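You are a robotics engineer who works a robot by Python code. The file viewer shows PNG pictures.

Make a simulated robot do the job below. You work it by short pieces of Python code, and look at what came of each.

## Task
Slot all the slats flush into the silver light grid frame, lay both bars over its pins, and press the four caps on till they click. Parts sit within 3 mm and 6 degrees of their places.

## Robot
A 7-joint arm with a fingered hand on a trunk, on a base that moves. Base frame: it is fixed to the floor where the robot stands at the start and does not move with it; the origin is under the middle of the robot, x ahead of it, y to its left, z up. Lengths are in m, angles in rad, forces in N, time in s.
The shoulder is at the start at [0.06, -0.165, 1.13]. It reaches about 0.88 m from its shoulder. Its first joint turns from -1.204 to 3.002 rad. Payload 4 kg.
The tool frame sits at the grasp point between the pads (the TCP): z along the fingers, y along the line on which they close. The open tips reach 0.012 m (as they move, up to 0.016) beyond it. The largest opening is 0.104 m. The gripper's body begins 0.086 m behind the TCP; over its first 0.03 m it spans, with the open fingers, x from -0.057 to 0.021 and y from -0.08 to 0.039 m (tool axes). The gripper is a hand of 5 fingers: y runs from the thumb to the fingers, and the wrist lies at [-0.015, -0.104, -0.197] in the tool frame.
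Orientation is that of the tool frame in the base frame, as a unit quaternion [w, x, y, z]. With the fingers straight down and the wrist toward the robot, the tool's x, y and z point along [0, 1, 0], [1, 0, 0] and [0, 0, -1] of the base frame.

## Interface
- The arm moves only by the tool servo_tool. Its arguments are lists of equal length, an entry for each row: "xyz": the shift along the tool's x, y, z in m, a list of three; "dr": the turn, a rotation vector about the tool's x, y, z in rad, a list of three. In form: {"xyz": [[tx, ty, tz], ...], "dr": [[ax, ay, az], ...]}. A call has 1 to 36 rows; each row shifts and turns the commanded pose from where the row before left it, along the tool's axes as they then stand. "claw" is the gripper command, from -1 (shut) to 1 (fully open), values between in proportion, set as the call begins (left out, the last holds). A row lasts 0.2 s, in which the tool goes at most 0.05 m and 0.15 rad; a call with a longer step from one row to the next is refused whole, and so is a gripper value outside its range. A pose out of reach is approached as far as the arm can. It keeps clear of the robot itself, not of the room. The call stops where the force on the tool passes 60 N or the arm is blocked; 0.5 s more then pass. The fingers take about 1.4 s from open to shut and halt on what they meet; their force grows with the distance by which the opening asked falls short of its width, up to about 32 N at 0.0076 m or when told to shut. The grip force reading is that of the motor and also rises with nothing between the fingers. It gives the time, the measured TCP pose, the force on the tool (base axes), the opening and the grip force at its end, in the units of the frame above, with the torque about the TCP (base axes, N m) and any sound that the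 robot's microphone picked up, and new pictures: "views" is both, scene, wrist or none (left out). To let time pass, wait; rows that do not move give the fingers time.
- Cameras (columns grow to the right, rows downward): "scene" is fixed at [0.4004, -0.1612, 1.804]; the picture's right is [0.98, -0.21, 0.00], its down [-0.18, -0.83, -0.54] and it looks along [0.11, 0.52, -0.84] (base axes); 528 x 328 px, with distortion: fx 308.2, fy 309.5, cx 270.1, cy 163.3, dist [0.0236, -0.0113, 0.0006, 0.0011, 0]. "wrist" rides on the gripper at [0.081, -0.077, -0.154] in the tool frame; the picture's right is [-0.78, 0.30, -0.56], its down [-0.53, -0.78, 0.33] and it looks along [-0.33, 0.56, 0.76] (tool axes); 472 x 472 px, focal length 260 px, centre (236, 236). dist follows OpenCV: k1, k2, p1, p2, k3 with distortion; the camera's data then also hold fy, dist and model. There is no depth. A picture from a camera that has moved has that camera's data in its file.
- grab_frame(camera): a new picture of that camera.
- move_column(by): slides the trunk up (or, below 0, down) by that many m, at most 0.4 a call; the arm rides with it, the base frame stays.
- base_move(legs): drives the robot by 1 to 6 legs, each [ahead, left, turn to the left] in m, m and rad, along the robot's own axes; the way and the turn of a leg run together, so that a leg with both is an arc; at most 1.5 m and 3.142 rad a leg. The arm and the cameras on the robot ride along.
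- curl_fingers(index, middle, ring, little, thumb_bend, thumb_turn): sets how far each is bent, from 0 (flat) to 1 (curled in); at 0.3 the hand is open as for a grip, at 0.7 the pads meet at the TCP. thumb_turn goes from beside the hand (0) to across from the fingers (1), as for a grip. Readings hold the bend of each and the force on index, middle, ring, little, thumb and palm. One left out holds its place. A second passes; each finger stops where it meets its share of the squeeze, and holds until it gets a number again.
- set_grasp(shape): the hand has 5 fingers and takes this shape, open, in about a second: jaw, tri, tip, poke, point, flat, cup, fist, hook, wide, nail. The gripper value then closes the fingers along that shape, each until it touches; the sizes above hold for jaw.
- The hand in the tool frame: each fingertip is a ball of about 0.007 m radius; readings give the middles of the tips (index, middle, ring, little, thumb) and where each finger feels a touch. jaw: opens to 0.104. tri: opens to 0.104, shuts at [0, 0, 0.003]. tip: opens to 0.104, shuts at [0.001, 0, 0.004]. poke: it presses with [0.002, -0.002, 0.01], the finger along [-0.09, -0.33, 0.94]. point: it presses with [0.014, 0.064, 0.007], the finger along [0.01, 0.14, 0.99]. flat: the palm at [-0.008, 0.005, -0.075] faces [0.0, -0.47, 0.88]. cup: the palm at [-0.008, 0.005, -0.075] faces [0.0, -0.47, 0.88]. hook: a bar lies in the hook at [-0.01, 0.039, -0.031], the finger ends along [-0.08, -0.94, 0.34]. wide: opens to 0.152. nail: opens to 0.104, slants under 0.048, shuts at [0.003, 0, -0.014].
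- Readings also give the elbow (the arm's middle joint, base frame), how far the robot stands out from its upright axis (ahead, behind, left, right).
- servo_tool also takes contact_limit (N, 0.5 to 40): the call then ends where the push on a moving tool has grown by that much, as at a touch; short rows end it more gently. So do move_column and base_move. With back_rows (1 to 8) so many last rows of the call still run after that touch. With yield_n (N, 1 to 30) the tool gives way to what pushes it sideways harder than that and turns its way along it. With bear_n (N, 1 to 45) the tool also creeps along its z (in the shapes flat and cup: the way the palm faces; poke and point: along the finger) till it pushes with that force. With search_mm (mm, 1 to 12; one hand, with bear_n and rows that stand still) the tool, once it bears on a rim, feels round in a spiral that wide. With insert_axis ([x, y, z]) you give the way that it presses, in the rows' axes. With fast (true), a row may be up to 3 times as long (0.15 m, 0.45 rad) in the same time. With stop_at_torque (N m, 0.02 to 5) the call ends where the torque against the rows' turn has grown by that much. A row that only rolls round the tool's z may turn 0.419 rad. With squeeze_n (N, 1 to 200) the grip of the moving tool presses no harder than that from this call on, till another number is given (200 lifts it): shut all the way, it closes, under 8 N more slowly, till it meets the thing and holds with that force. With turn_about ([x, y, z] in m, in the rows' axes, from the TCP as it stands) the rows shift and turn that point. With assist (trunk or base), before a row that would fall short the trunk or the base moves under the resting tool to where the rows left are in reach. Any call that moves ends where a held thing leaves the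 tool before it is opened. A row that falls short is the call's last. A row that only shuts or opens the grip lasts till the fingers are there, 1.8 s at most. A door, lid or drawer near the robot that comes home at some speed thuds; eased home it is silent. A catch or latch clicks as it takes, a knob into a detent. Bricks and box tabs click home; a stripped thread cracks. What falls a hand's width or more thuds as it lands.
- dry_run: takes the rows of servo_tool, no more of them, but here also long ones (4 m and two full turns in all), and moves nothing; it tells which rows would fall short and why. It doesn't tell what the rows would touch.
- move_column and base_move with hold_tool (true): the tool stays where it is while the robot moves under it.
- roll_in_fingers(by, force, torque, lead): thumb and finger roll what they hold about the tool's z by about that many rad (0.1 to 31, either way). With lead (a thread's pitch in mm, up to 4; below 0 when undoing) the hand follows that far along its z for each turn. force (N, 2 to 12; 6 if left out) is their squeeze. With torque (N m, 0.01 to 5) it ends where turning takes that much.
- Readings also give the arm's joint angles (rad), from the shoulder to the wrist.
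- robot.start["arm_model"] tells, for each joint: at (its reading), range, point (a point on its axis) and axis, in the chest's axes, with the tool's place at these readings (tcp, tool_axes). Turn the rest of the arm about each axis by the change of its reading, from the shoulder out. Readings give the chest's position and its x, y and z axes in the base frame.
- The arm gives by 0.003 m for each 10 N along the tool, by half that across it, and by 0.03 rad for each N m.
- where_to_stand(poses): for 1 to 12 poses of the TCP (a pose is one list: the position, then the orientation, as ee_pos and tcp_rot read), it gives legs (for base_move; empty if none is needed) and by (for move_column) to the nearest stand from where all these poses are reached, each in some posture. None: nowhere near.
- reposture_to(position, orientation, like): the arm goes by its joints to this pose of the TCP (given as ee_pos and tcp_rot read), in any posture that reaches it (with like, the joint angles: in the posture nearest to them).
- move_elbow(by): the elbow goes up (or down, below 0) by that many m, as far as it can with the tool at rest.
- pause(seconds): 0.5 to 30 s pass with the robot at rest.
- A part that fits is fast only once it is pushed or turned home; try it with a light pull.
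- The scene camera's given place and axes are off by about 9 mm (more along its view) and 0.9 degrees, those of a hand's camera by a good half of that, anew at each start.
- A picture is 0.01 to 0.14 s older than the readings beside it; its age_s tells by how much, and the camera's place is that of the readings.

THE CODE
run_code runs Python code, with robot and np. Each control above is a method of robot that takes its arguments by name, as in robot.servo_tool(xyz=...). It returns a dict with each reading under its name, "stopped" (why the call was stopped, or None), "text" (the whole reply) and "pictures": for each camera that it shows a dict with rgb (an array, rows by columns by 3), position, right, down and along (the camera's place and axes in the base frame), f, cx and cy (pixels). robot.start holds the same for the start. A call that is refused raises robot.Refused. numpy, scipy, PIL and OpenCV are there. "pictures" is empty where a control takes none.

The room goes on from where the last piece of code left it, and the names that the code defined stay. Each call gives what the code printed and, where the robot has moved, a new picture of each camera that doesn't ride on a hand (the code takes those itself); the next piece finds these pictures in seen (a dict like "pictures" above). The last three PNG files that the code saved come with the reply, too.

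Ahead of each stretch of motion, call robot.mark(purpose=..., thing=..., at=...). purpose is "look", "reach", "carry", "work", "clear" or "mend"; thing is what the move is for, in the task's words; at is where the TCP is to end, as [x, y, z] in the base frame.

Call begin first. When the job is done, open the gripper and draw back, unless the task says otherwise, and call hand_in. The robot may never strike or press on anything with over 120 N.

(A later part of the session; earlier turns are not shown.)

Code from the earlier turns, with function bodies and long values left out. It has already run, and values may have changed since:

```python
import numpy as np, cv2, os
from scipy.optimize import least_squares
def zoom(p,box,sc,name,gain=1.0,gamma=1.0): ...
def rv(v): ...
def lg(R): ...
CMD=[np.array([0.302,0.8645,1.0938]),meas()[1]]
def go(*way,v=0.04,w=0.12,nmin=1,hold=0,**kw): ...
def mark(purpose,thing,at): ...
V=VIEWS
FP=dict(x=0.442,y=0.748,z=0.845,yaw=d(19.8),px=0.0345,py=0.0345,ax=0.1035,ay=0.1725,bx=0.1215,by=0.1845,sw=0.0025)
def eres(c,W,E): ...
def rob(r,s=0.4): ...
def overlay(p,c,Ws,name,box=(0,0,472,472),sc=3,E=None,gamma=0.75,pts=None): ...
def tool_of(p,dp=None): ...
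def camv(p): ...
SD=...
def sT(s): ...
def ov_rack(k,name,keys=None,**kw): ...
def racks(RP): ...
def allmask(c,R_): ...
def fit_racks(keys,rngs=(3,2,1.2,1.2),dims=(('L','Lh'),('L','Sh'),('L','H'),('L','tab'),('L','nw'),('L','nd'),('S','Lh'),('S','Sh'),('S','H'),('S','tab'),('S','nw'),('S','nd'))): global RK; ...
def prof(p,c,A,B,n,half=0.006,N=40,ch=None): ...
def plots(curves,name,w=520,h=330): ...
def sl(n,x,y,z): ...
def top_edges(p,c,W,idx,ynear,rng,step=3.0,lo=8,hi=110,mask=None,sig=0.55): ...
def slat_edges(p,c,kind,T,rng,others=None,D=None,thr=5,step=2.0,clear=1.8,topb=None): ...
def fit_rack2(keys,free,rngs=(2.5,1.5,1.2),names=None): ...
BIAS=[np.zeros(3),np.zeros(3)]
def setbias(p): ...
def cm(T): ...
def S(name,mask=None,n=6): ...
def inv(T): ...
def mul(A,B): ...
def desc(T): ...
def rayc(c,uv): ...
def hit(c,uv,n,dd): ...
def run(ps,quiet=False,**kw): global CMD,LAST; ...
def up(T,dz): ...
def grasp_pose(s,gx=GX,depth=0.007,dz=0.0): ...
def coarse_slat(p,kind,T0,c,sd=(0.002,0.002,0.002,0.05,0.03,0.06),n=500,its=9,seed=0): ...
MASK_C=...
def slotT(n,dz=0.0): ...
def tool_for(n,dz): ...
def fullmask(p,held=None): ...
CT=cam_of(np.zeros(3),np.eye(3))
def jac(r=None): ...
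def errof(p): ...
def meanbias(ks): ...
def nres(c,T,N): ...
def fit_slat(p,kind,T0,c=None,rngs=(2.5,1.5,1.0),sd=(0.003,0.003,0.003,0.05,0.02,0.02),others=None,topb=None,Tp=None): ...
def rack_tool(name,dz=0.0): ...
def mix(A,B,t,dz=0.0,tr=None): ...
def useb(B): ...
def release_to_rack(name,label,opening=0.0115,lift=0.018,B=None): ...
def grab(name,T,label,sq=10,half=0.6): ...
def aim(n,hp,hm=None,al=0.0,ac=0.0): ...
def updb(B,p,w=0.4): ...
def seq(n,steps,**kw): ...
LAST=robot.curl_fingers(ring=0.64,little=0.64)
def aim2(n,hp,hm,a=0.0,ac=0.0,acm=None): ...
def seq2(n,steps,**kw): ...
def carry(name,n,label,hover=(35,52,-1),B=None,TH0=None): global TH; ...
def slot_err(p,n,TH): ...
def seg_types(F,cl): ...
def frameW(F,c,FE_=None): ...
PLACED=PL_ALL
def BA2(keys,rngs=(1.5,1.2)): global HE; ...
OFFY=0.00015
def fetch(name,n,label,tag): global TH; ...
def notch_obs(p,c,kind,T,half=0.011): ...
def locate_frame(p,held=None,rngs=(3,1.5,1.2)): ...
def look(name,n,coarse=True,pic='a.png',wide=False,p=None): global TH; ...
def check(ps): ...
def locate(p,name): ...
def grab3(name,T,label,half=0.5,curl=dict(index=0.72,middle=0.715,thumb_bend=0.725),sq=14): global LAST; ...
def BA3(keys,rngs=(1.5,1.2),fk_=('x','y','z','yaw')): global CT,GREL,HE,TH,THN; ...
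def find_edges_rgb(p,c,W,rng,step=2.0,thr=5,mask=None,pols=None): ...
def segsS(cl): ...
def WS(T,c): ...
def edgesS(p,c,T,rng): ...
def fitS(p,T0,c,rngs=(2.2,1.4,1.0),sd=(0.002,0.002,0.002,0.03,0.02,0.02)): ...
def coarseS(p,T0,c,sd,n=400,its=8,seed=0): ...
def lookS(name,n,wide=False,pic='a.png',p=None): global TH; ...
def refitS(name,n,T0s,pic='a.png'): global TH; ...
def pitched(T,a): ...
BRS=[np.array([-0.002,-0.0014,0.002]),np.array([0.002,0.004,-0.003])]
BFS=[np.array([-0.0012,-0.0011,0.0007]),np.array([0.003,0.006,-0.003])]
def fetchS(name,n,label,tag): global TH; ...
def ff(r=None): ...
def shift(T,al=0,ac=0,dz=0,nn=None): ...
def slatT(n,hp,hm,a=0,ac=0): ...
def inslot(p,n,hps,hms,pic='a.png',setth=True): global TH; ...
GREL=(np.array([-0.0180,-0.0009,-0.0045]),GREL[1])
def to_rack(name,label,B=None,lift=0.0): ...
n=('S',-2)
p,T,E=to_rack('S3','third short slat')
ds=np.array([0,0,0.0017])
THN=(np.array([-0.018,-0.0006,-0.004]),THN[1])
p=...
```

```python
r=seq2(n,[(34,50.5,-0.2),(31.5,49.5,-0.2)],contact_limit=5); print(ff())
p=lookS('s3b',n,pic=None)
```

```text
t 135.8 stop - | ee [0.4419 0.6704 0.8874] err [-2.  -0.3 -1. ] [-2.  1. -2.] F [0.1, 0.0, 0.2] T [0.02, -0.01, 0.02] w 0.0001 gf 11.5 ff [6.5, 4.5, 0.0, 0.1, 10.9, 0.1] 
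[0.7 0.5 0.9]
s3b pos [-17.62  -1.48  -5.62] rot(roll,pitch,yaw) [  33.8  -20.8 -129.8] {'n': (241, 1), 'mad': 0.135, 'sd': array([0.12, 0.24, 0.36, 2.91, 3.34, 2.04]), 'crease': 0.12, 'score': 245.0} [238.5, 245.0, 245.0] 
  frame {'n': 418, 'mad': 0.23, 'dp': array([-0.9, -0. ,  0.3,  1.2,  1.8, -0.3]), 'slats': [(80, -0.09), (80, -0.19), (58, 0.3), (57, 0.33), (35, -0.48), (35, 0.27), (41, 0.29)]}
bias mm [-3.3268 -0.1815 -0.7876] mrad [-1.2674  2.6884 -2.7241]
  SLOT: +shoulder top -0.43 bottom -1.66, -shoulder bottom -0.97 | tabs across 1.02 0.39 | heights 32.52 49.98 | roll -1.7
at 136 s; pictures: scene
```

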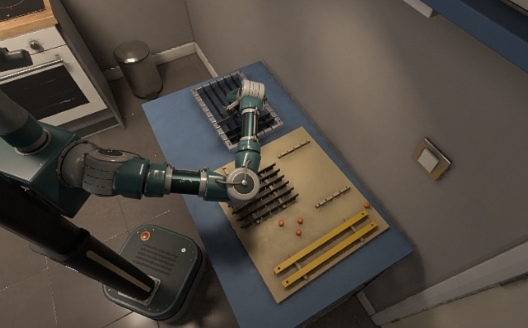

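```python
F0=np.array([0.1,0.0,0.0])
def meanb(*ks):
    e=np.mean([errof(V[k]) for k in ks],0); BIAS[0]=e[:3]; BIAS[1]=e[3:]
def meanT(*ks):
    T0=V[ks[0]]['TH']; return (np.mean([V[k]['TH'][0] for k in ks],0),T0[1]@rv(np.mean([lg(T0[1].T@V[k]['TH'][1]) for k in ks],0)))
meanb('s3a','s3b','s3b'); TH=meanT('s3a','s3b')
r=seq2(n,[(27,45,-0.2),(22,40,-0.2),(17,35,-0.3)],contact_limit=5); print(ff())
p=lookS('s3c',n)
```

```text
t 136.8 stop - | ee [0.4426 0.6715 0.8734] err [-1.   0.4 -0.1] [-2.  1. -0.] F [0.6, 0.0, -0.2] T [0.03, -0.01, -0.01] w 0.0001 gf 10.9 ff [6.5, 4.6, 0.0, 0.1, 11.0, 0.0] 
[ 0.5 -0.2 -0.2]
s3c pos [-17.71  -1.65  -5.83] rot(roll,pitch,yaw) [  32.9  -23.8 -129.2] {'n': (227, 1), 'mad': 0.146, 'sd': array([0.13, 0.27, 0.4 , 3.14, 3.92, 2.45]), 'crease': 0.13, 'score': 218.0} [216.5, 218.0, 207.5] 
  frame {'n': 427, 'mad': 0.213, 'dp': array([-1. , -0.3,  0.3,  1.2,  2.3, -1.2]), 'slats': [(81, -0.12), (87, -0.25), (53, 0.22), (55, 0.41), (47, 0.4), (37, 0.19), (42, 0.34)]}
bias mm [-2.2874  0.9666 -0.387 ] mrad [-1.1986  3.448  -1.0853]
  SLOT: +shoulder top -1.74 bottom -2.93, -shoulder bottom -2.29 | tabs across 0.07 -0.72 | heights 18.54 35.40 | roll -2.1
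at 137 s; pictures: scene, a.png
```

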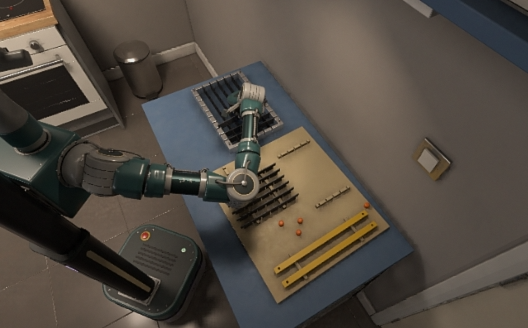

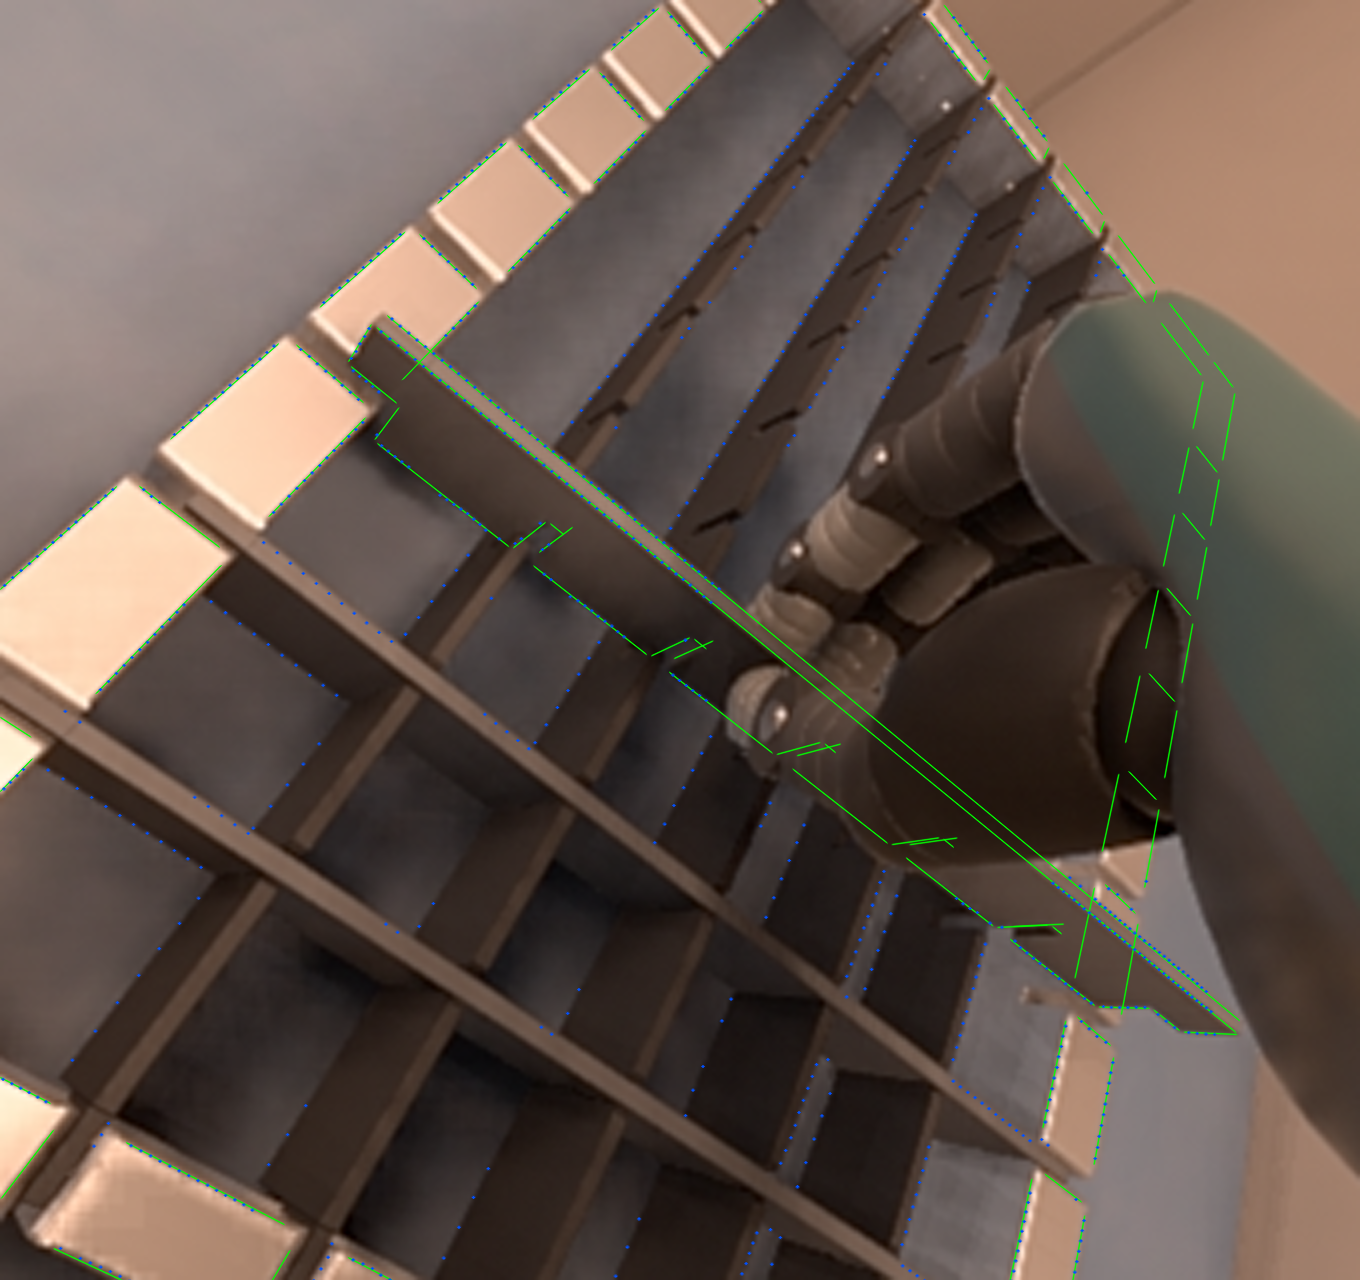

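```python
meanb('s3b','s3c','s3c'); TH=meanT('s3b','s3c')
r=seq2(n,[(15,33,0.0),(12.5,30.8,0.4),(9,26,0.7),(5,20,0.6)],contact_limit=6); print(ff())
def look2(name,n,hp,hm,pic='a.png'):
    """held short slat whose near tab is in its slot: fit from the hand's and from the slot's guesses"""
    global TH
    p=S(name,MASK_C); fi=locate_frame(p,('S',TH)); Ti=inv(tool_of(p)); hc=(hp+hm)/2
    T0s=[TH]+[mul(Ti,slatT(n,hc+dl/2+dz,hc-dl/2+dz,a=0.1)) for dl in(hp-hm-8,hp-hm,hp-hm+8,hp-hm+16) for dz in(0.7,) if hc-abs(dl)/2>-2]
    res=[fitS(p,T0,CT,sd=(0.001,0.0005,0.002,0.015,0.03,0.005)) for T0 in T0s]
    TH,E,info=max(res,key=lambda r:r[2]['score']); p['TH']=TH; print(name,desc(TH),info['mad'],[r[2]['score'] for r in res]); fi=locate_frame(p,('S',TH)); print('  ',fi); setbias(p); slot_err(p,n,TH)
    if pic: c=camv(p); W,use=frameW(FP,c); overlay(p,c,[WS(mul(tool_of(p),TH),c),W[use]],pic,E=E,box=(40,110,380,430),sc=3)
    return p
p=look2('s3d',n,5,20)
```

```text
t 138.1 stop - | ee [0.4399 0.6707 0.8595] err [-2.2  0.2  0. ] [ 5.  1. -5.] F [1.1, 1.0, -0.7] T [-0.01, 0.0, 0.03] w 0.0001 gf 11.3 ff [6.7, 4.8, 0.0, 0.0, 11.0, 0.0] 
[ 1.3  0.6 -0.7]
s3d pos [-17.8   -1.6   -5.62] rot(roll,pitch,yaw) [  28.2  -35.2 -126. ] 0.138 [204.0, 92.5, 92.5, 94.0, 78.0]
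   {'n': 412, 'mad': 0.227, 'dp': array([-0.7, -0.5, -1.1,  1.1,  1.8, -1.7]), 'slats': [(86, -0.04), (87, -0.12), (47, 0.07), (19, -0.31), (23, 0.61), (41, 0.24), (40, 0.34)]}
bias mm [-2.4437 -0.2153 -1.4018] mrad [ 6.2679  3.8653 -7.0547]
  SLOT: +shoulder top 0.80 bottom -0.09, -shoulder bottom 0.27 | tabs across 0.60 1.03 | heights 5.28 17.90 | roll -11.2
at 138 s; pictures: scene, a.png
```

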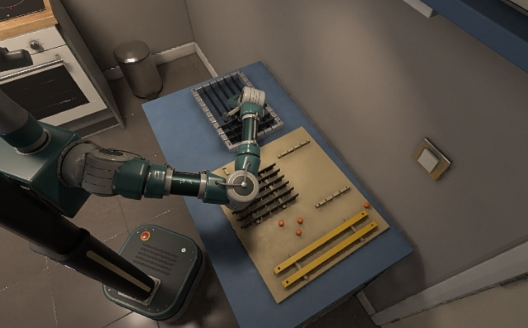

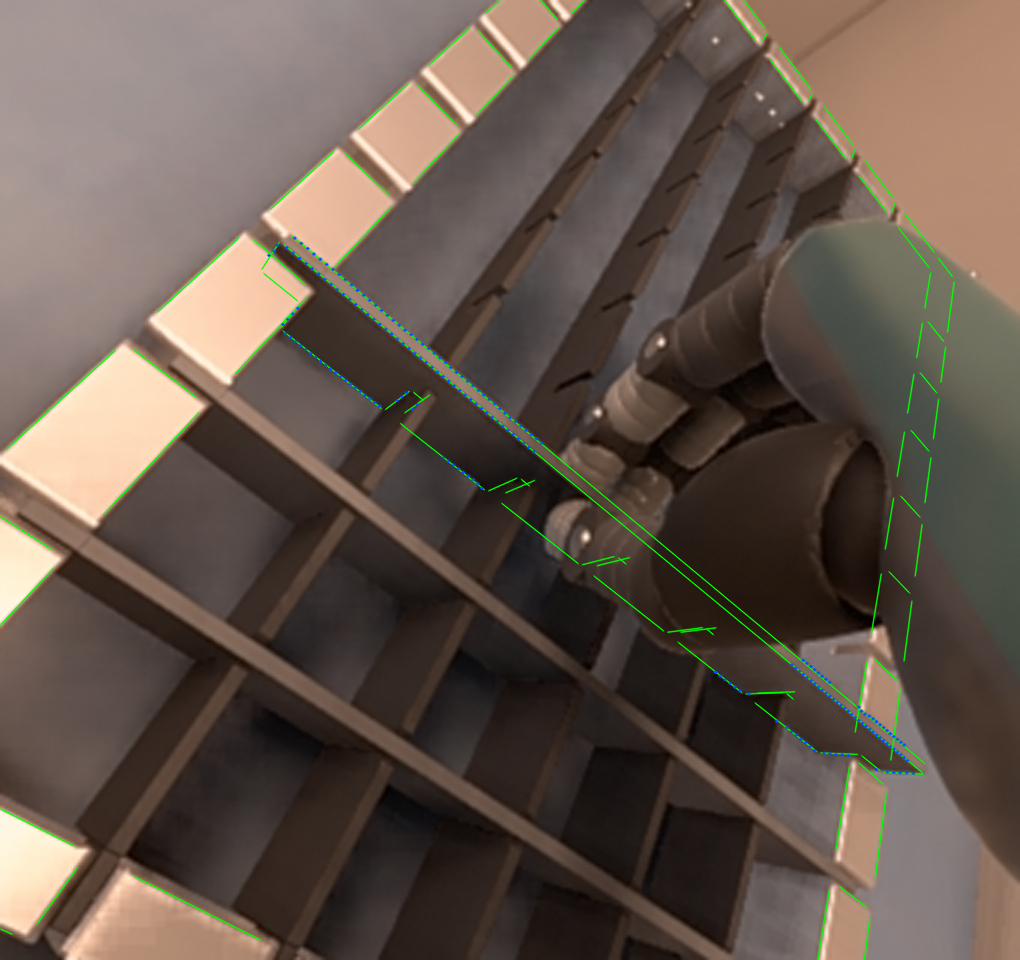

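```python
meanb('s3c','s3d','s3d')
r=seq2(n,[(2.5,13.5,0.5),(1,8,0.4),(0,3,0.2),(-0.6,-0.6,0.0)],contact_limit=7); print(ff(),LAST.get('touch'))
p=look2('s3e',n,0,0)
```

```text
t 139.3 stop - | ee [0.4406 0.6715 0.8489] err [-2.5  0.1  0.9] [-3.  6. -2.] F [-1.1, 1.6, 1.0] T [0.03, 0.0, 0.0] w 0.0001 gf 10.8 ff [6.7, 5.3, 1.6, 0.1, 8.7, 0.1] 
[-0.6  1.9  1. ] [[0.0067, 0.0036, 0.0034], [-0.0122, 0.0013, 0.0019], [-0.022, 0.0167, -0.0034], None, [-0.0005, -0.0014, 0.0012]]
s3e pos [-18.18  -2.1   -5.39] rot(roll,pitch,yaw) [  29.4  -30.5 -125.1] 0.151 [177.0, 177.0]
   {'n': 438, 'mad': 0.216, 'dp': array([-0.8,  0.2, -0.5,  1.3,  2.1, -2.3]), 'slats': [(106, -0.02), (95, -0.1), (42, 0.08), (16, -0.14), (38, 0.35), (52, 0.17), (45, 0.02)]}
bias mm [-2.9834  0.0099  0.2384] mrad [ 0.1244  8.6087 -5.6682]
  SLOT: +shoulder top 0.15 bottom 0.17, -shoulder bottom 0.17 | tabs across 0.46 0.41 | heights 0.48 0.25 | roll 2.8
at 139 s; pictures: scene, a.png
```

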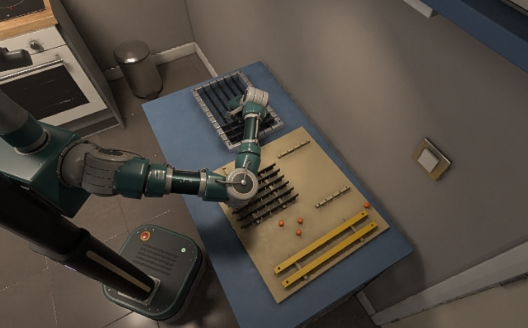

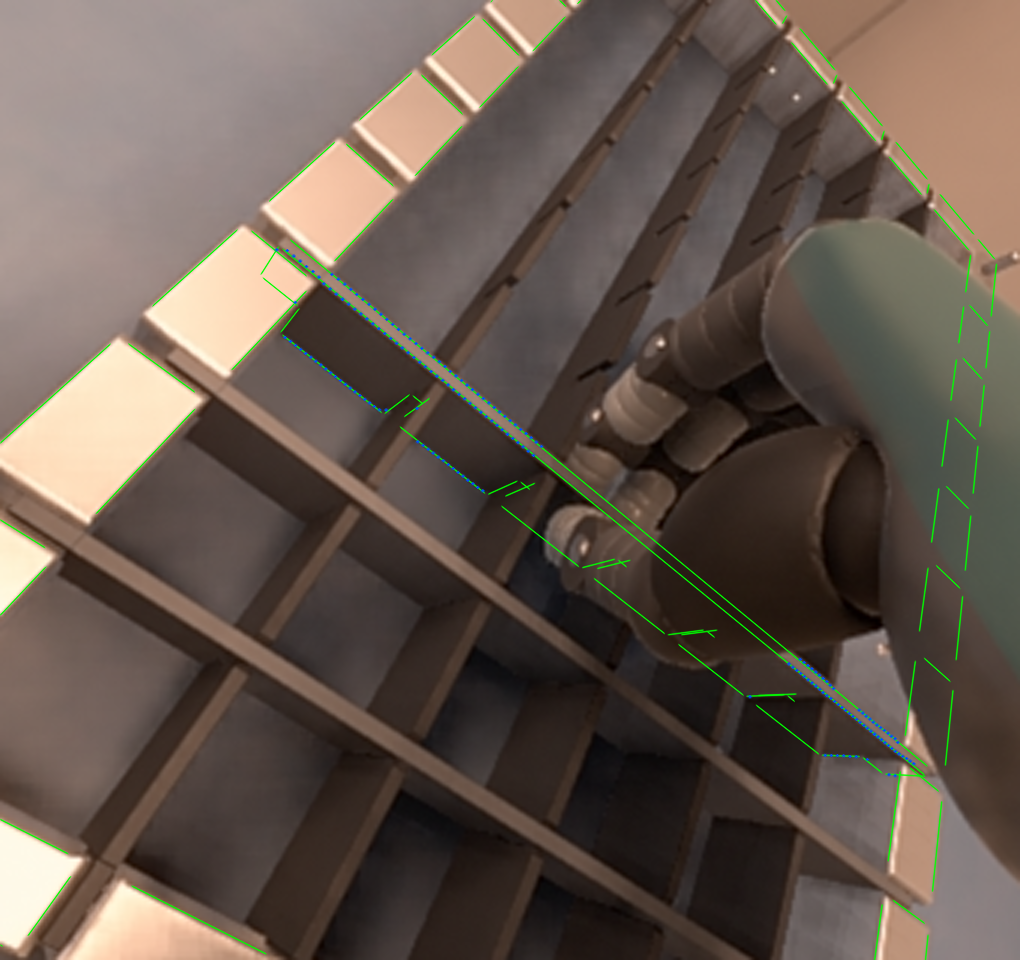

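```python
PLACED[n]=slotT(n)
e=np.mean([errof(V[k]) for k in('s3a','s3b','s3c','s3d','s3e')],0); BFS[0]=e[:3]; BFS[1]=e[3:]; print(BFS)
THN=(np.array([-0.0178,-0.001,-0.0048]),mix(THN,V['s3b']['TH'],0.4)[1]); print(desc(THN))
def fetchS(name,n,label,tag):
    global TH
    p,T,E=release_to_rack(name,label,opening=0.010,B=BRS)
    if np.abs(T[0]-[GREL[0][0],GREL[0][1],GREL[0][2]+0.017]).max()>0.0045: print('off'); return p
    updb(BRS,p,0.4)
    if not grab3(name,T,label): return None
    carry(name,n,label,hover=(36,53,-0.2),B=BFS)
    return lookS(tag,n,wide=True)
n=('S',-1); p=fetchS('S4',n,'fourth short slat','s4a')
```

```text
[array([-0.0029,  0.0001, -0.0007]), array([ 0.0005,  0.0048, -0.0038])]
pos [-17.8  -1.   -4.8] rot(roll,pitch,yaw) [  46.9   -3.8 -100.2]
t 142.6 stop - | ee [0.419  0.3886 0.873 ] err [-0.2  0.6  1.2] [ 2.  1. -2.] F [0.4, 0.4, -0.5] T [-0.02, -0.02, 0.01] w 0.0097 gf 0.1 ff [0.0, 0.1, 0.1, 0.1, 0.0, 0.0] 
S4 pos [-16.33  -2.27  11.64] rot(roll,pitch,yaw) [ 45.5  -2.4 -61.8] inliers 419 dp [-1.   0.3  0.2 -6.3 -2.8  2.8] bias [-1.9  0.8  0.8 -4.6 -1.6  0.2]
t 143.8 stop - | ee [0.4168 0.3874 0.8554] err [-1.2  0.7 -0.2] [ 2.  0. -1.] F [-0.5, -0.9, -0.5] T [0.0, 0.02, -0.01] w 0.0097 gf 0.1 ff [0.0, 0.0, 0.1, 0.0, 0.1, 0.1] 
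time 144.9 | force [-0.3, 0.0, 0.0] | finger forces [5.7, 5.1, 0.0, 0.0, 10.7, 0.1] | fingertips [[0.0059, 0.0073, 0.0028], [-0.012, 0.0062, 0.0031], [-0.0272, 0.0119, 0.0004], [-0.0416, 0.0144, -0.0118], [0.0009, -0.0058, 0.0028]]
t 147.7 stop - | ee [0.4299 0.703  0.893 ] err [-1.3 -0.1  0.3] [ 2.  4. -1.] F [0.5, -0.4, -0.4] T [0.02, 0.0, 0.0] w 0.0001 gf 10.7 ff [6.5, 4.3, 0.0, 0.0, 10.7, 0.0] 
s4a pos [-18.35  -1.79  -5.58] rot(roll,pitch,yaw) [  23.4    1.9 -110.3] {'n': (221, 1), 'mad': 0.13, 'sd': array([0.11, 0.21, 0.33, 2.87, 3.24, 1.83]), 'crease': 0.12, 'score': 227.0} [226.0, 227.0, 227.0] 
  frame {'n': 300, 'mad': 0.198, 'dp': array([-0.4,  0.5,  0.4,  1.5,  1.2, -1.4]), 'slats': [(76, -0.03), (73, -0.2), (59, -0.04), (55, 0.28), (27, -0.26), (33, 0.52), (42, 0.1)]}
bias mm [-1.7551  0.2305 -0.1022] mrad [ 2.0959  5.7262 -3.2535]
  SLOT: +shoulder top -2.02 bottom -3.28, -shoulder bottom -2.56 | tabs across -0.35 1.75 | heights 36.99 54.80 | roll -26.0
at 148 s; pictures: scene, a.png
```

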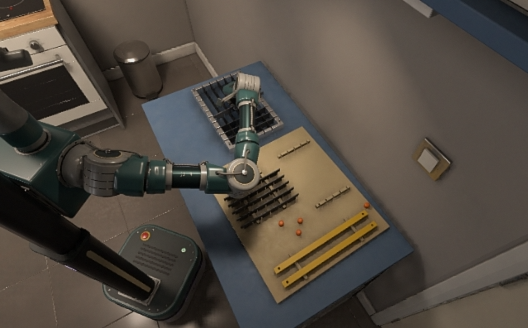

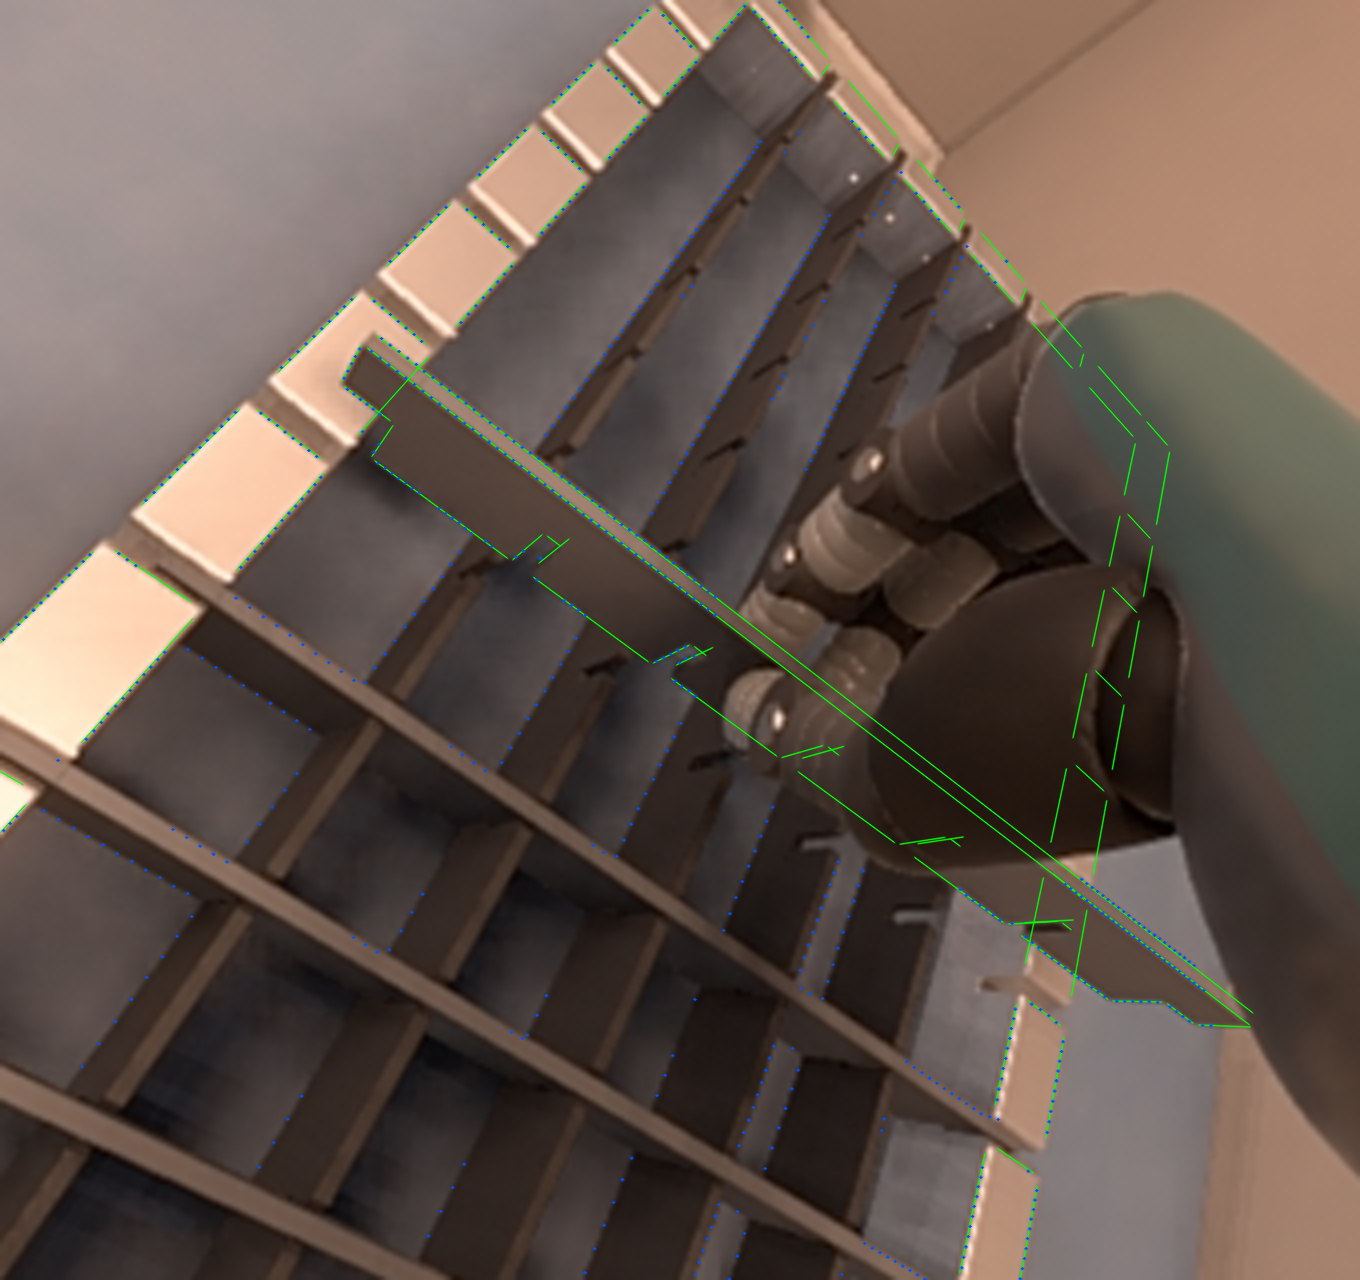

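```python
def slot_vals(p,n,TH):
    T=mul(inv(slotT(n)),mul(tool_of(p),TH)); D=SD[n[0]]; Lh=D['Sh']+0.005; f=lambda x,z:(T[0]+T[1]@np.array([x,0,z]))*1e3
    e=[f(s*Lh,-0.015) for s in(1,-1)]
    return dict(a=f(D['Sh'],-0.015)[0]-D['Sh']*1e3,acp=e[0][1]-OFFY*1e3,acm=e[1][1]-OFFY*1e3,hp=e[0][2]+15,hm=e[1][2]+15)
def blend(p,w):
    e=errof(p); BIAS[0]=(1-w)*BFS[0]+w*e[:3]; BIAS[1]=(1-w)*BFS[1]+w*e[3:]; BFS[0]=0.7*BFS[0]+0.3*e[:3]; BFS[1]=0.7*BFS[1]+0.3*e[3:]
def insertS(tag,n,p,stage=1):
    global TH
    if stage<=1:
        blend(p,0.6); Ta=TH
        r=seq2(n,[(32,50,-0.3),(27,45,-0.3),(22,40,-0.3),(17,35,-0.3)],contact_limit=5); print(ff())
        p=lookS(tag+'c',n,pic=None); v=slot_vals(p,n,TH)
        if r['stopped'] or abs(v['hp']-17)>2.5 or abs(v['hm']-35)>2.5 or np.abs(ff()).max()>2: lookS(tag+'c',n,p=p); print('CHECK 1'); return p
    if stage<=2:
        blend(p,0.65)
        r=seq2(n,[(15,33,0.0),(12.5,30.8,0.4),(9,26,0.7),(5.5,21,0.6)],contact_limit=6); print(ff())
        p=look2(tag+'d',n,5.5,21); v=slot_vals(p,n,TH)
        if r['stopped'] or abs(v['hp']-5.5)>4 or abs(v['hm']-21)>4 or np.abs(ff()).max()>3.5: print('CHECK 2'); return p
    blend(p,0.65)
    r=seq2(n,[(2.5,13.5,0.5),(1,8,0.4),(0,3,0.2),(-0.6,-0.6,0.0)],contact_limit=7); print(ff(),LAST.get('touch'))
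    p=look2(tag+'e',n,0,0); return p
p=insertS('s4',n,p)
```

```text
t 149.7 stop - | ee [0.4293 0.7023 0.8747] err [-0.5 -0.9  1.7] [4. 2. 4.] F [0.1, 0.9, 1.0] T [0.02, 0.0, 0.02] w 0.0001 gf 11.2 ff [6.7, 4.2, 0.0, 0.1, 10.6, 0.0] 
[0.3 0.8 1. ]
s4c pos [-18.95  -3.18  -7.6 ] rot(roll,pitch,yaw) [   4.6  -16.6 -103.9] {'n': (215, 1), 'mad': 0.124, 'sd': array([0.15, 0.31, 0.51, 3.43, 4.87, 2.79]), 'crease': 0.08, 'score': 220.5} [218.0, 220.5, 219.5] 
  frame {'n': 319, 'mad': 0.225, 'dp': array([-0.7,  0.5, -0.2,  1.7,  1.7, -2.2]), 'slats': [(89, -0.07), (86, -0.27), (59, -0.06), (48, 0.35), (49, 0.31), (38, 0.49), (40, 0.14)]}
bias mm [-1.5809 -0.7567  1.1452] mrad [ 5.2802  2.9687 -1.4761]
  SLOT: +shoulder top -0.79 bottom -1.82, -shoulder bottom -1.33 | tabs across 3.08 1.24 | heights 22.29 36.94 | roll -20.3
s4c pos [-18.99  -3.3   -7.8 ] rot(roll,pitch,yaw) [   3.4  -18.2 -102.9] {'n': (215, 1), 'mad': 0.124, 'sd': array([0.14, 0.29, 0.48, 3.41, 4.58, 2.61]), 'crease': 0.08, 'score': 227.0} [223.5, 227.0, 223.5] 
  frame {'n': 319, 'mad': 0.226, 'dp': array([-0.7,  0.5, -0.2,  1.7,  1.7, -2.2]), 'slats': [(89, -0.07), (86, -0.27), (59, -0.05), (48, 0.35), (49, 0.31), (38, 0.49), (40, 0.14)]}
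bias mm [-1.5806 -0.757   1.1458] mrad [ 5.2746  2.9779 -1.476 ]
  SLOT: +shoulder top -0.79 bottom -1.79, -shoulder bottom -1.32 | tabs across 3.30 1.24 | heights 22.67 36.95 | roll -21.3
CHECK 1
at 150 s; pictures: scene, a.png
```

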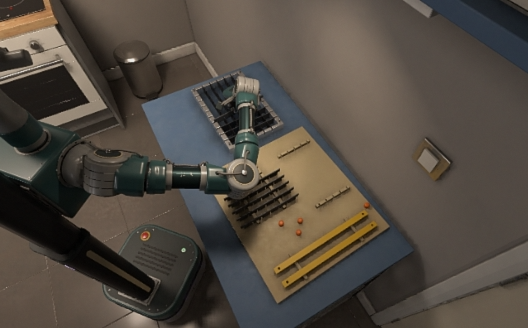

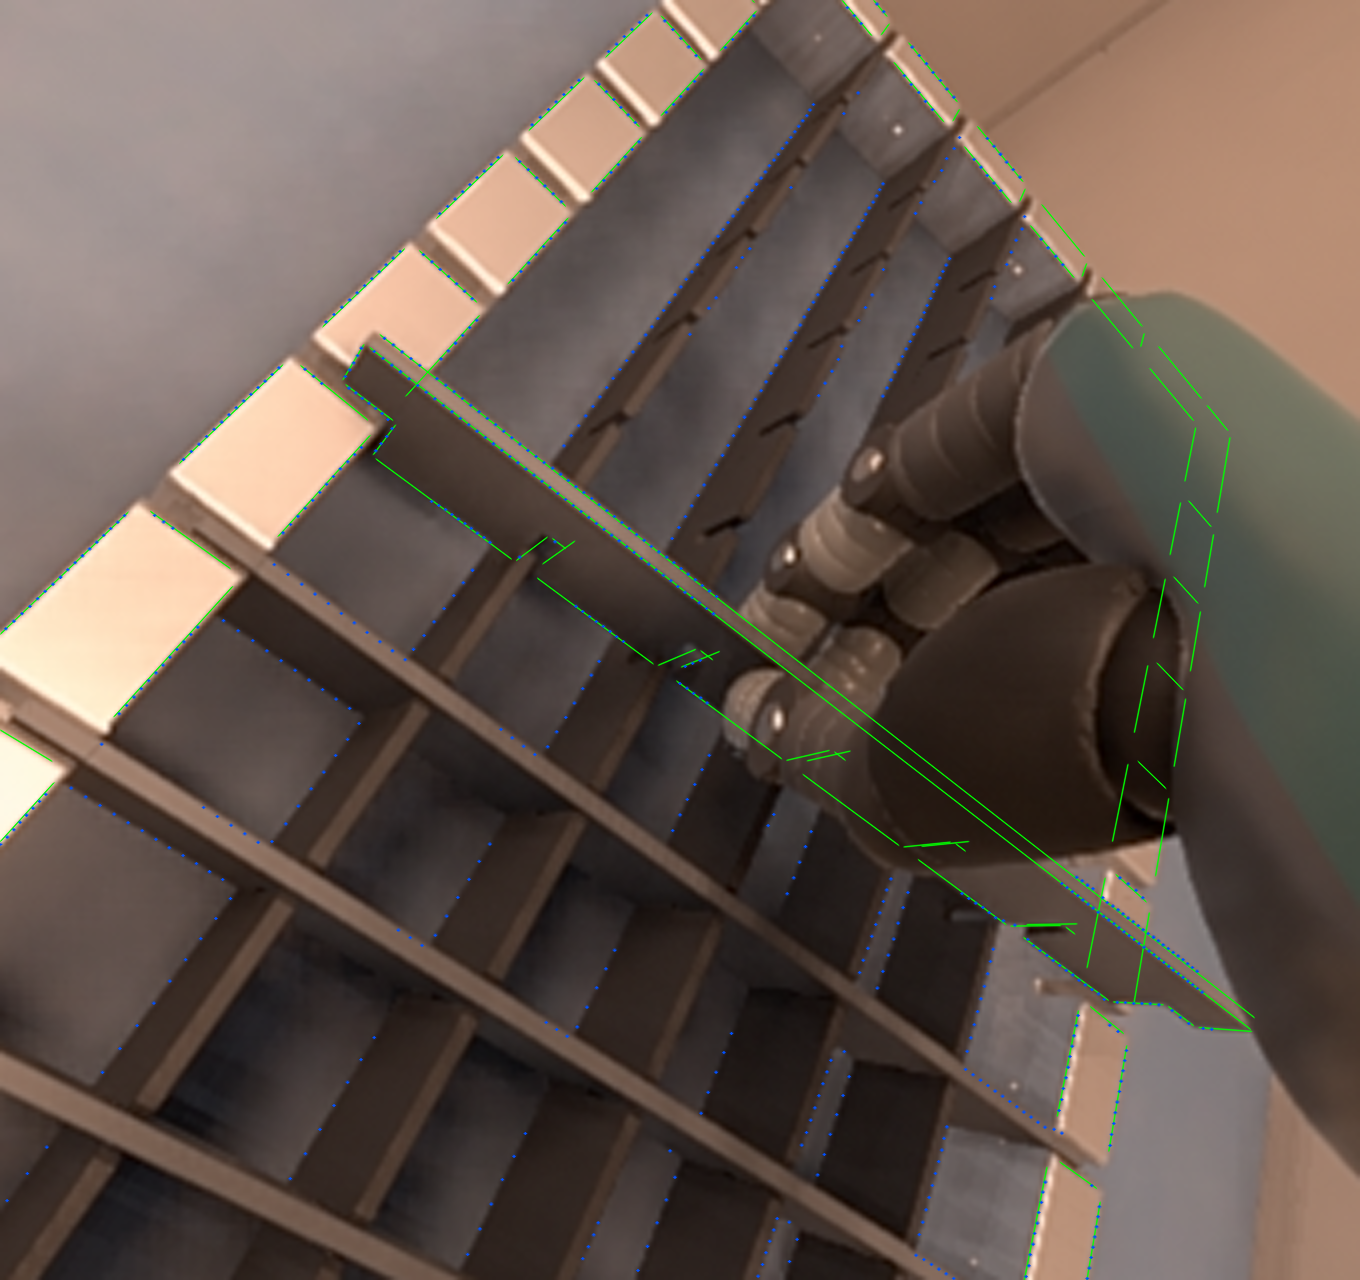

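```python
def fitP(p,T0,c=None,rngs=(2.0,1.3,1.0),sd=(0.0005,0.0002,0.0003,0.01,0.03,0.015),x0=None):
    """fit about the pinch point, which hardly moves"""
    c=c or CT; pv=(np.array([0,0,0.003])-T0[0])@T0[1]; pv[1]=0
    mkT=lambda x:(T0[0]+T0[1]@(x[:3]+pv-rv(x[3:])@pv),T0[1]@rv(x[3:])); x=np.zeros(6) if x0 is None else np.array(x0,float)
    for rng in rngs:
        E=edgesS(p,c,mkT(x),rng)
        f=lambda x:np.r_[rob(eres(c,WS(mkT(x),c),E),rng/4)/0.5,x/np.array(sd)]
        s=least_squares(f,x,x_scale=1e-3,max_nfev=30); x=s.x
    e=eres(c,WS(mkT(x),c),E); W=segsS((c[0]-mkT(x)[0])@mkT(x)[1]); i=E[:,0].astype(int)
    return mkT(x),E,dict(x=np.round(x*1e3,1),mad=round(float(np.median(abs(e))),3),score=float((np.where(abs(W[i,2,0])>0.5,2.5,1)*(abs(e)<0.3)).sum()))
Ta=V['s4a']['TH']
for k in('s4a','s4c'):
    for dp_ in(0,0.03,-0.03):
        T,E,i=fitP(V[k],Ta,x0=[0,0,0,0,dp_,0]); print(k,desc(T),i); slot_err(V[k],n,T)
a=V['s4a']['rgb'].astype(float); b=V['s4c']['rgb'].astype(float)
q=dict(V['s4c']); q['rgb']=np.clip(128+4*(b-a),0,255); zoom(q,(100,170,380,400),4,'a.png')
```

```text
s4a pos [-18.35  -1.79  -5.59] rot(roll,pitch,yaw) [  23.4    1.9 -110.3] {'x': array([ 0. ,  0. ,  0. ,  0. , -0.1,  0. ]), 'mad': 0.132, 'score': 227.0}
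  SLOT: +shoulder top -2.02 bottom -3.27, -shoulder bottom -2.55 | tabs across -0.35 1.75 | heights 37.01 54.81 | roll -26.0
s4a pos [-18.36  -1.79  -5.59] rot(roll,pitch,yaw) [  23.4    1.9 -110.3] {'x': array([-0. ,  0. ,  0. ,  0. , -0.1,  0. ]), 'mad': 0.132, 'score': 227.0}
  SLOT: +shoulder top -2.02 bottom -3.28, -shoulder bottom -2.56 | tabs across -0.35 1.75 | heights 37.01 54.80 | roll -26.0
s4a pos [-18.35  -1.79  -5.59] rot(roll,pitch,yaw) [  23.4    1.9 -110.3] {'x': array([ 0. ,  0. ,  0. ,  0. , -0.1,  0. ]), 'mad': 0.134, 'score': 227.0}
  SLOT: +shoulder top -2.02 bottom -3.27, -shoulder bottom -2.55 | tabs across -0.35 1.75 | heights 37.01 54.80 | roll -26.0
s4c pos [-18.46  -1.96  -5.6 ] rot(roll,pitch,yaw) [  14.7    1.8 -114.6] {'x': array([-0.1,  0. ,  0. , -8.6, -0.7, -4.3]), 'mad': 0.145, 'score': 219.5}
  SLOT: +shoulder top -0.76 bottom -2.07, -shoulder bottom -1.29 | tabs across 0.82 1.35 | heights 18.32 36.92 | roll -11.6
s4c pos [-18.4   -1.86  -5.77] rot(roll,pitch,yaw) [  17.3    5.8 -114.7] {'x': array([-0.1, -0.1,  0.1, -6.2,  3.4, -4.4]), 'mad': 0.148, 'score': 166.5}
  SLOT: +shoulder top -0.78 bottom -2.15, -shoulder bottom -1.30 | tabs across 0.75 1.32 | heights 18.05 37.53 | roll -9.3
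s4c pos [-18.46  -1.96  -5.6 ] rot(roll,pitch,yaw) [  14.7    1.7 -114.6] {'x': array([-0.1,  0. ,  0. , -8.6, -0.7, -4.2]), 'mad': 0.143, 'score': 217.5}
  SLOT: +shoulder top -0.76 bottom -2.07, -shoulder bottom -1.29 | tabs across 0.82 1.35 | heights 18.32 36.91 | roll -11.7
at 150 s; pictures: a.png
```

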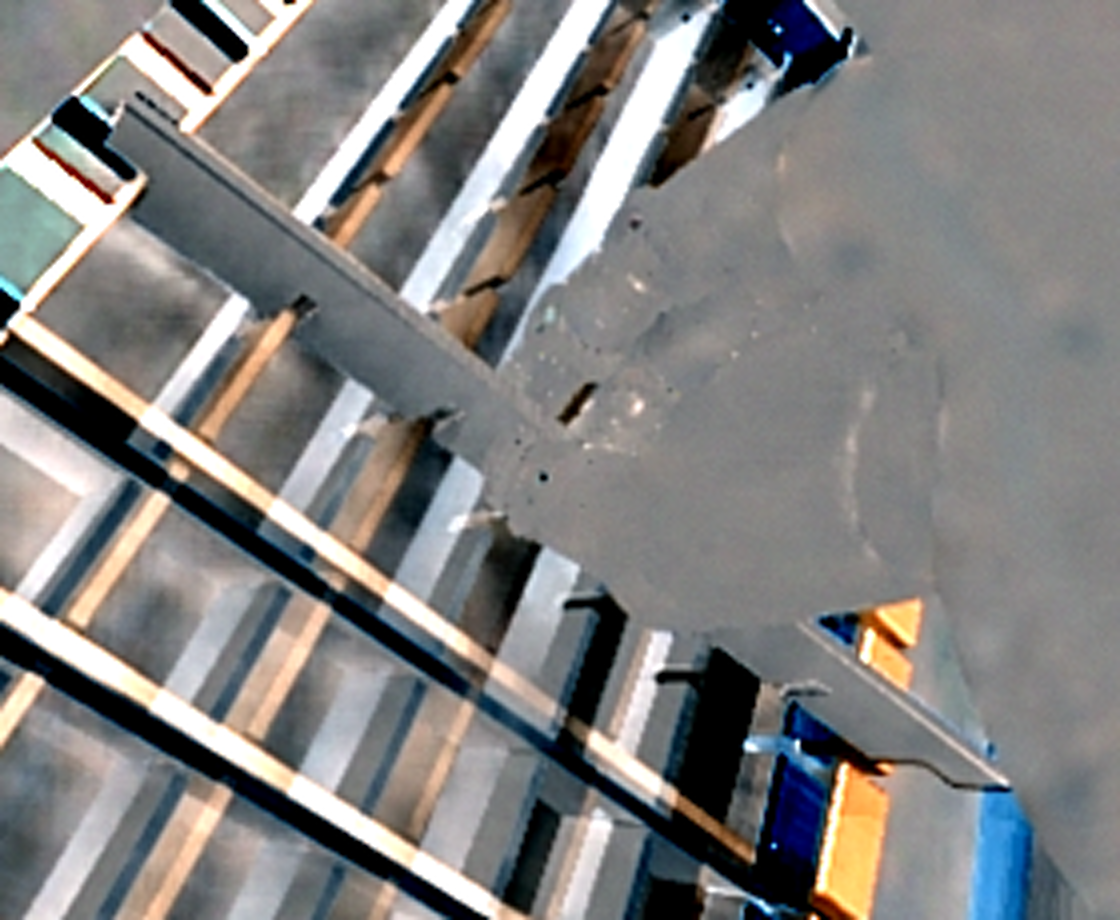

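```python
def lookP(name,n,T0,pic='a.png',starts=(0,0.03,-0.03,-0.06),p=None):
    global TH
    p=p or S(name,MASK_C); res=[fitP(p,T0,x0=[0,0,0,0,s,0]) for s in starts]
    T,E,info=max(res,key=lambda r:r[2]['score']); p['TH']=T; TH=T
    fi=locate_frame(p,('S',T)); print(name,desc(T),info,[r[2]['score'] for r in res],'frame',fi['mad'],fi['dp']); setbias(p); slot_err(p,n,T)
    if pic: c=camv(p); W,use=frameW(FP,c); overlay(p,c,[WS(mul(tool_of(p),T),c),W[use]],pic,E=E,box=(40,110,380,430),sc=3)
    return p
def insertS(tag,n,p,stage=1):
    global TH
    Ta=V[tag+'a']['TH']
    if stage<=1:
        blend(p,0.6); TH=Ta
        r=seq2(n,[(32,50,-0.3),(27,45,-0.3),(22,40,-0.3),(17,35,-0.3)],contact_limit=5); print(ff())
        p=lookP(tag+'c',n,Ta); v=slot_vals(p,n,TH)
        if r['stopped'] or abs(v['hp']-17)>2.5 or abs(v['hm']-35)>2.5 or np.abs(ff()).max()>2: print('CHECK 1'); return p
    if stage<=2:
        blend(p,0.65); TH=mix(Ta,p['TH'],0.4)
        r=seq2(n,[(15,33,0.0),(12.5,30.8,0.4),(9,26,0.7),(5.5,21,0.6)],contact_limit=6); print(ff())
        p=lookP(tag+'d',n,Ta); v=slot_vals(p,n,TH)
        if r['stopped'] or abs(v['hp']-5.5)>4 or abs(v['hm']-21)>4 or np.abs(ff()).max()>3.5: print('CHECK 2'); return p
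    blend(p,0.65); TH=mix(Ta,p['TH'],0.6)
    r=seq2(n,[(2.5,13.5,0.5),(1,8,0.4),(0,3,0.2),(-0.6,-0.6,0.0)],contact_limit=7); print(ff(),LAST.get('touch'))
    return lookP(tag+'e',n,Ta)
p=lookP('s4c',n,Ta,p=V['s4c'],pic=None)
p=insertS('s4',n,p,stage=2)
```

```text
s4c pos [-18.46  -1.96  -5.6 ] rot(roll,pitch,yaw) [  14.7    1.8 -114.6] {'x': array([-0.1,  0. ,  0. , -8.6, -0.7, -4.3]), 'mad': 0.145, 'score': 219.5} [219.5, 166.5, 217.5, 89.5] frame 0.226 [-0.7  0.5 -0.2  1.7  1.7 -2.2]
bias mm [-1.581  -0.7571  1.1456] mrad [ 5.2803  2.9714 -1.4721]
  SLOT: +shoulder top -0.76 bottom -2.07, -shoulder bottom -1.29 | tabs across 0.82 1.35 | heights 18.32 36.92 | roll -11.6
t 150.9 stop - | ee [0.4284 0.7042 0.8615] err [-0.4  0.6  1.9] [-3.  5. -1.] F [-0.4, 0.3, -0.3] T [0.0, 0.04, 0.0] w 0.0001 gf 11.0 ff [6.5, 4.4, 0.0, 0.1, 10.9, 0.1] 
[-0.4  0.5 -0.3]
s4d pos [-18.3   -1.83  -5.62] rot(roll,pitch,yaw) [  26.    -0.3 -111.1] {'x': array([ 0.1,  0.1,  0.1,  2.8, -2.1, -0.7]), 'mad': 0.151, 'score': 191.0} [187.0, 191.0, 188.5, 83.0] frame 0.216 [-0.8 -0.1 -1.1  1.5  0.5 -1.7]
bias mm [-1.8407  0.2755  0.4995] mrad [-1.0528  7.3196 -2.4259]
  SLOT: +shoulder top 0.49 bottom -0.50, -shoulder bottom -0.06 | tabs across -0.42 -0.64 | heights 6.12 20.17 | roll 9.6
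t 152.1 stop - | ee [0.4297 0.7021 0.8488] err [-0.7 -1.5  1.5] [ 2. -2. -1.] F [2.9, 0.9, 2.9] T [0.02, 0.08, -0.04] w 0.0001 gf 11.2 ff [9.7, 2.9, 0.6, 0.0, 9.2, 0.1] 
[ 2.9 -0.1  2.9] [[0.0071, 0.0027, 0.0017], [-0.0089, 0.0002, 0.0014], [-0.0218, 0.0157, -0.0017], None, [0.0001, -0.0021, 0.0023]]
s4e pos [-18.09  -1.9   -5.39] rot(roll,pitch,yaw) [  37.7   -1.3 -111.3] {'x': array([ 0.3,  0.2, -0.1, 14.5, -2.5, -0.9]), 'mad': 0.148, 'score': 173.5} [173.5, 173.5, 171.5, 92.5] frame 0.118 [-0.6  1.  -0.5  0.7  1.2 -3.1]
bias mm [-2.0593  0.4357  0.8148] mrad [ 3.2201  0.57   -5.2418]
  SLOT: +shoulder top 0.13 bottom 0.05, -shoulder bottom 0.06 | tabs across -0.29 0.37 | heights -0.76 0.35 | roll 11.9
at 152 s; pictures: scene, a.png
```

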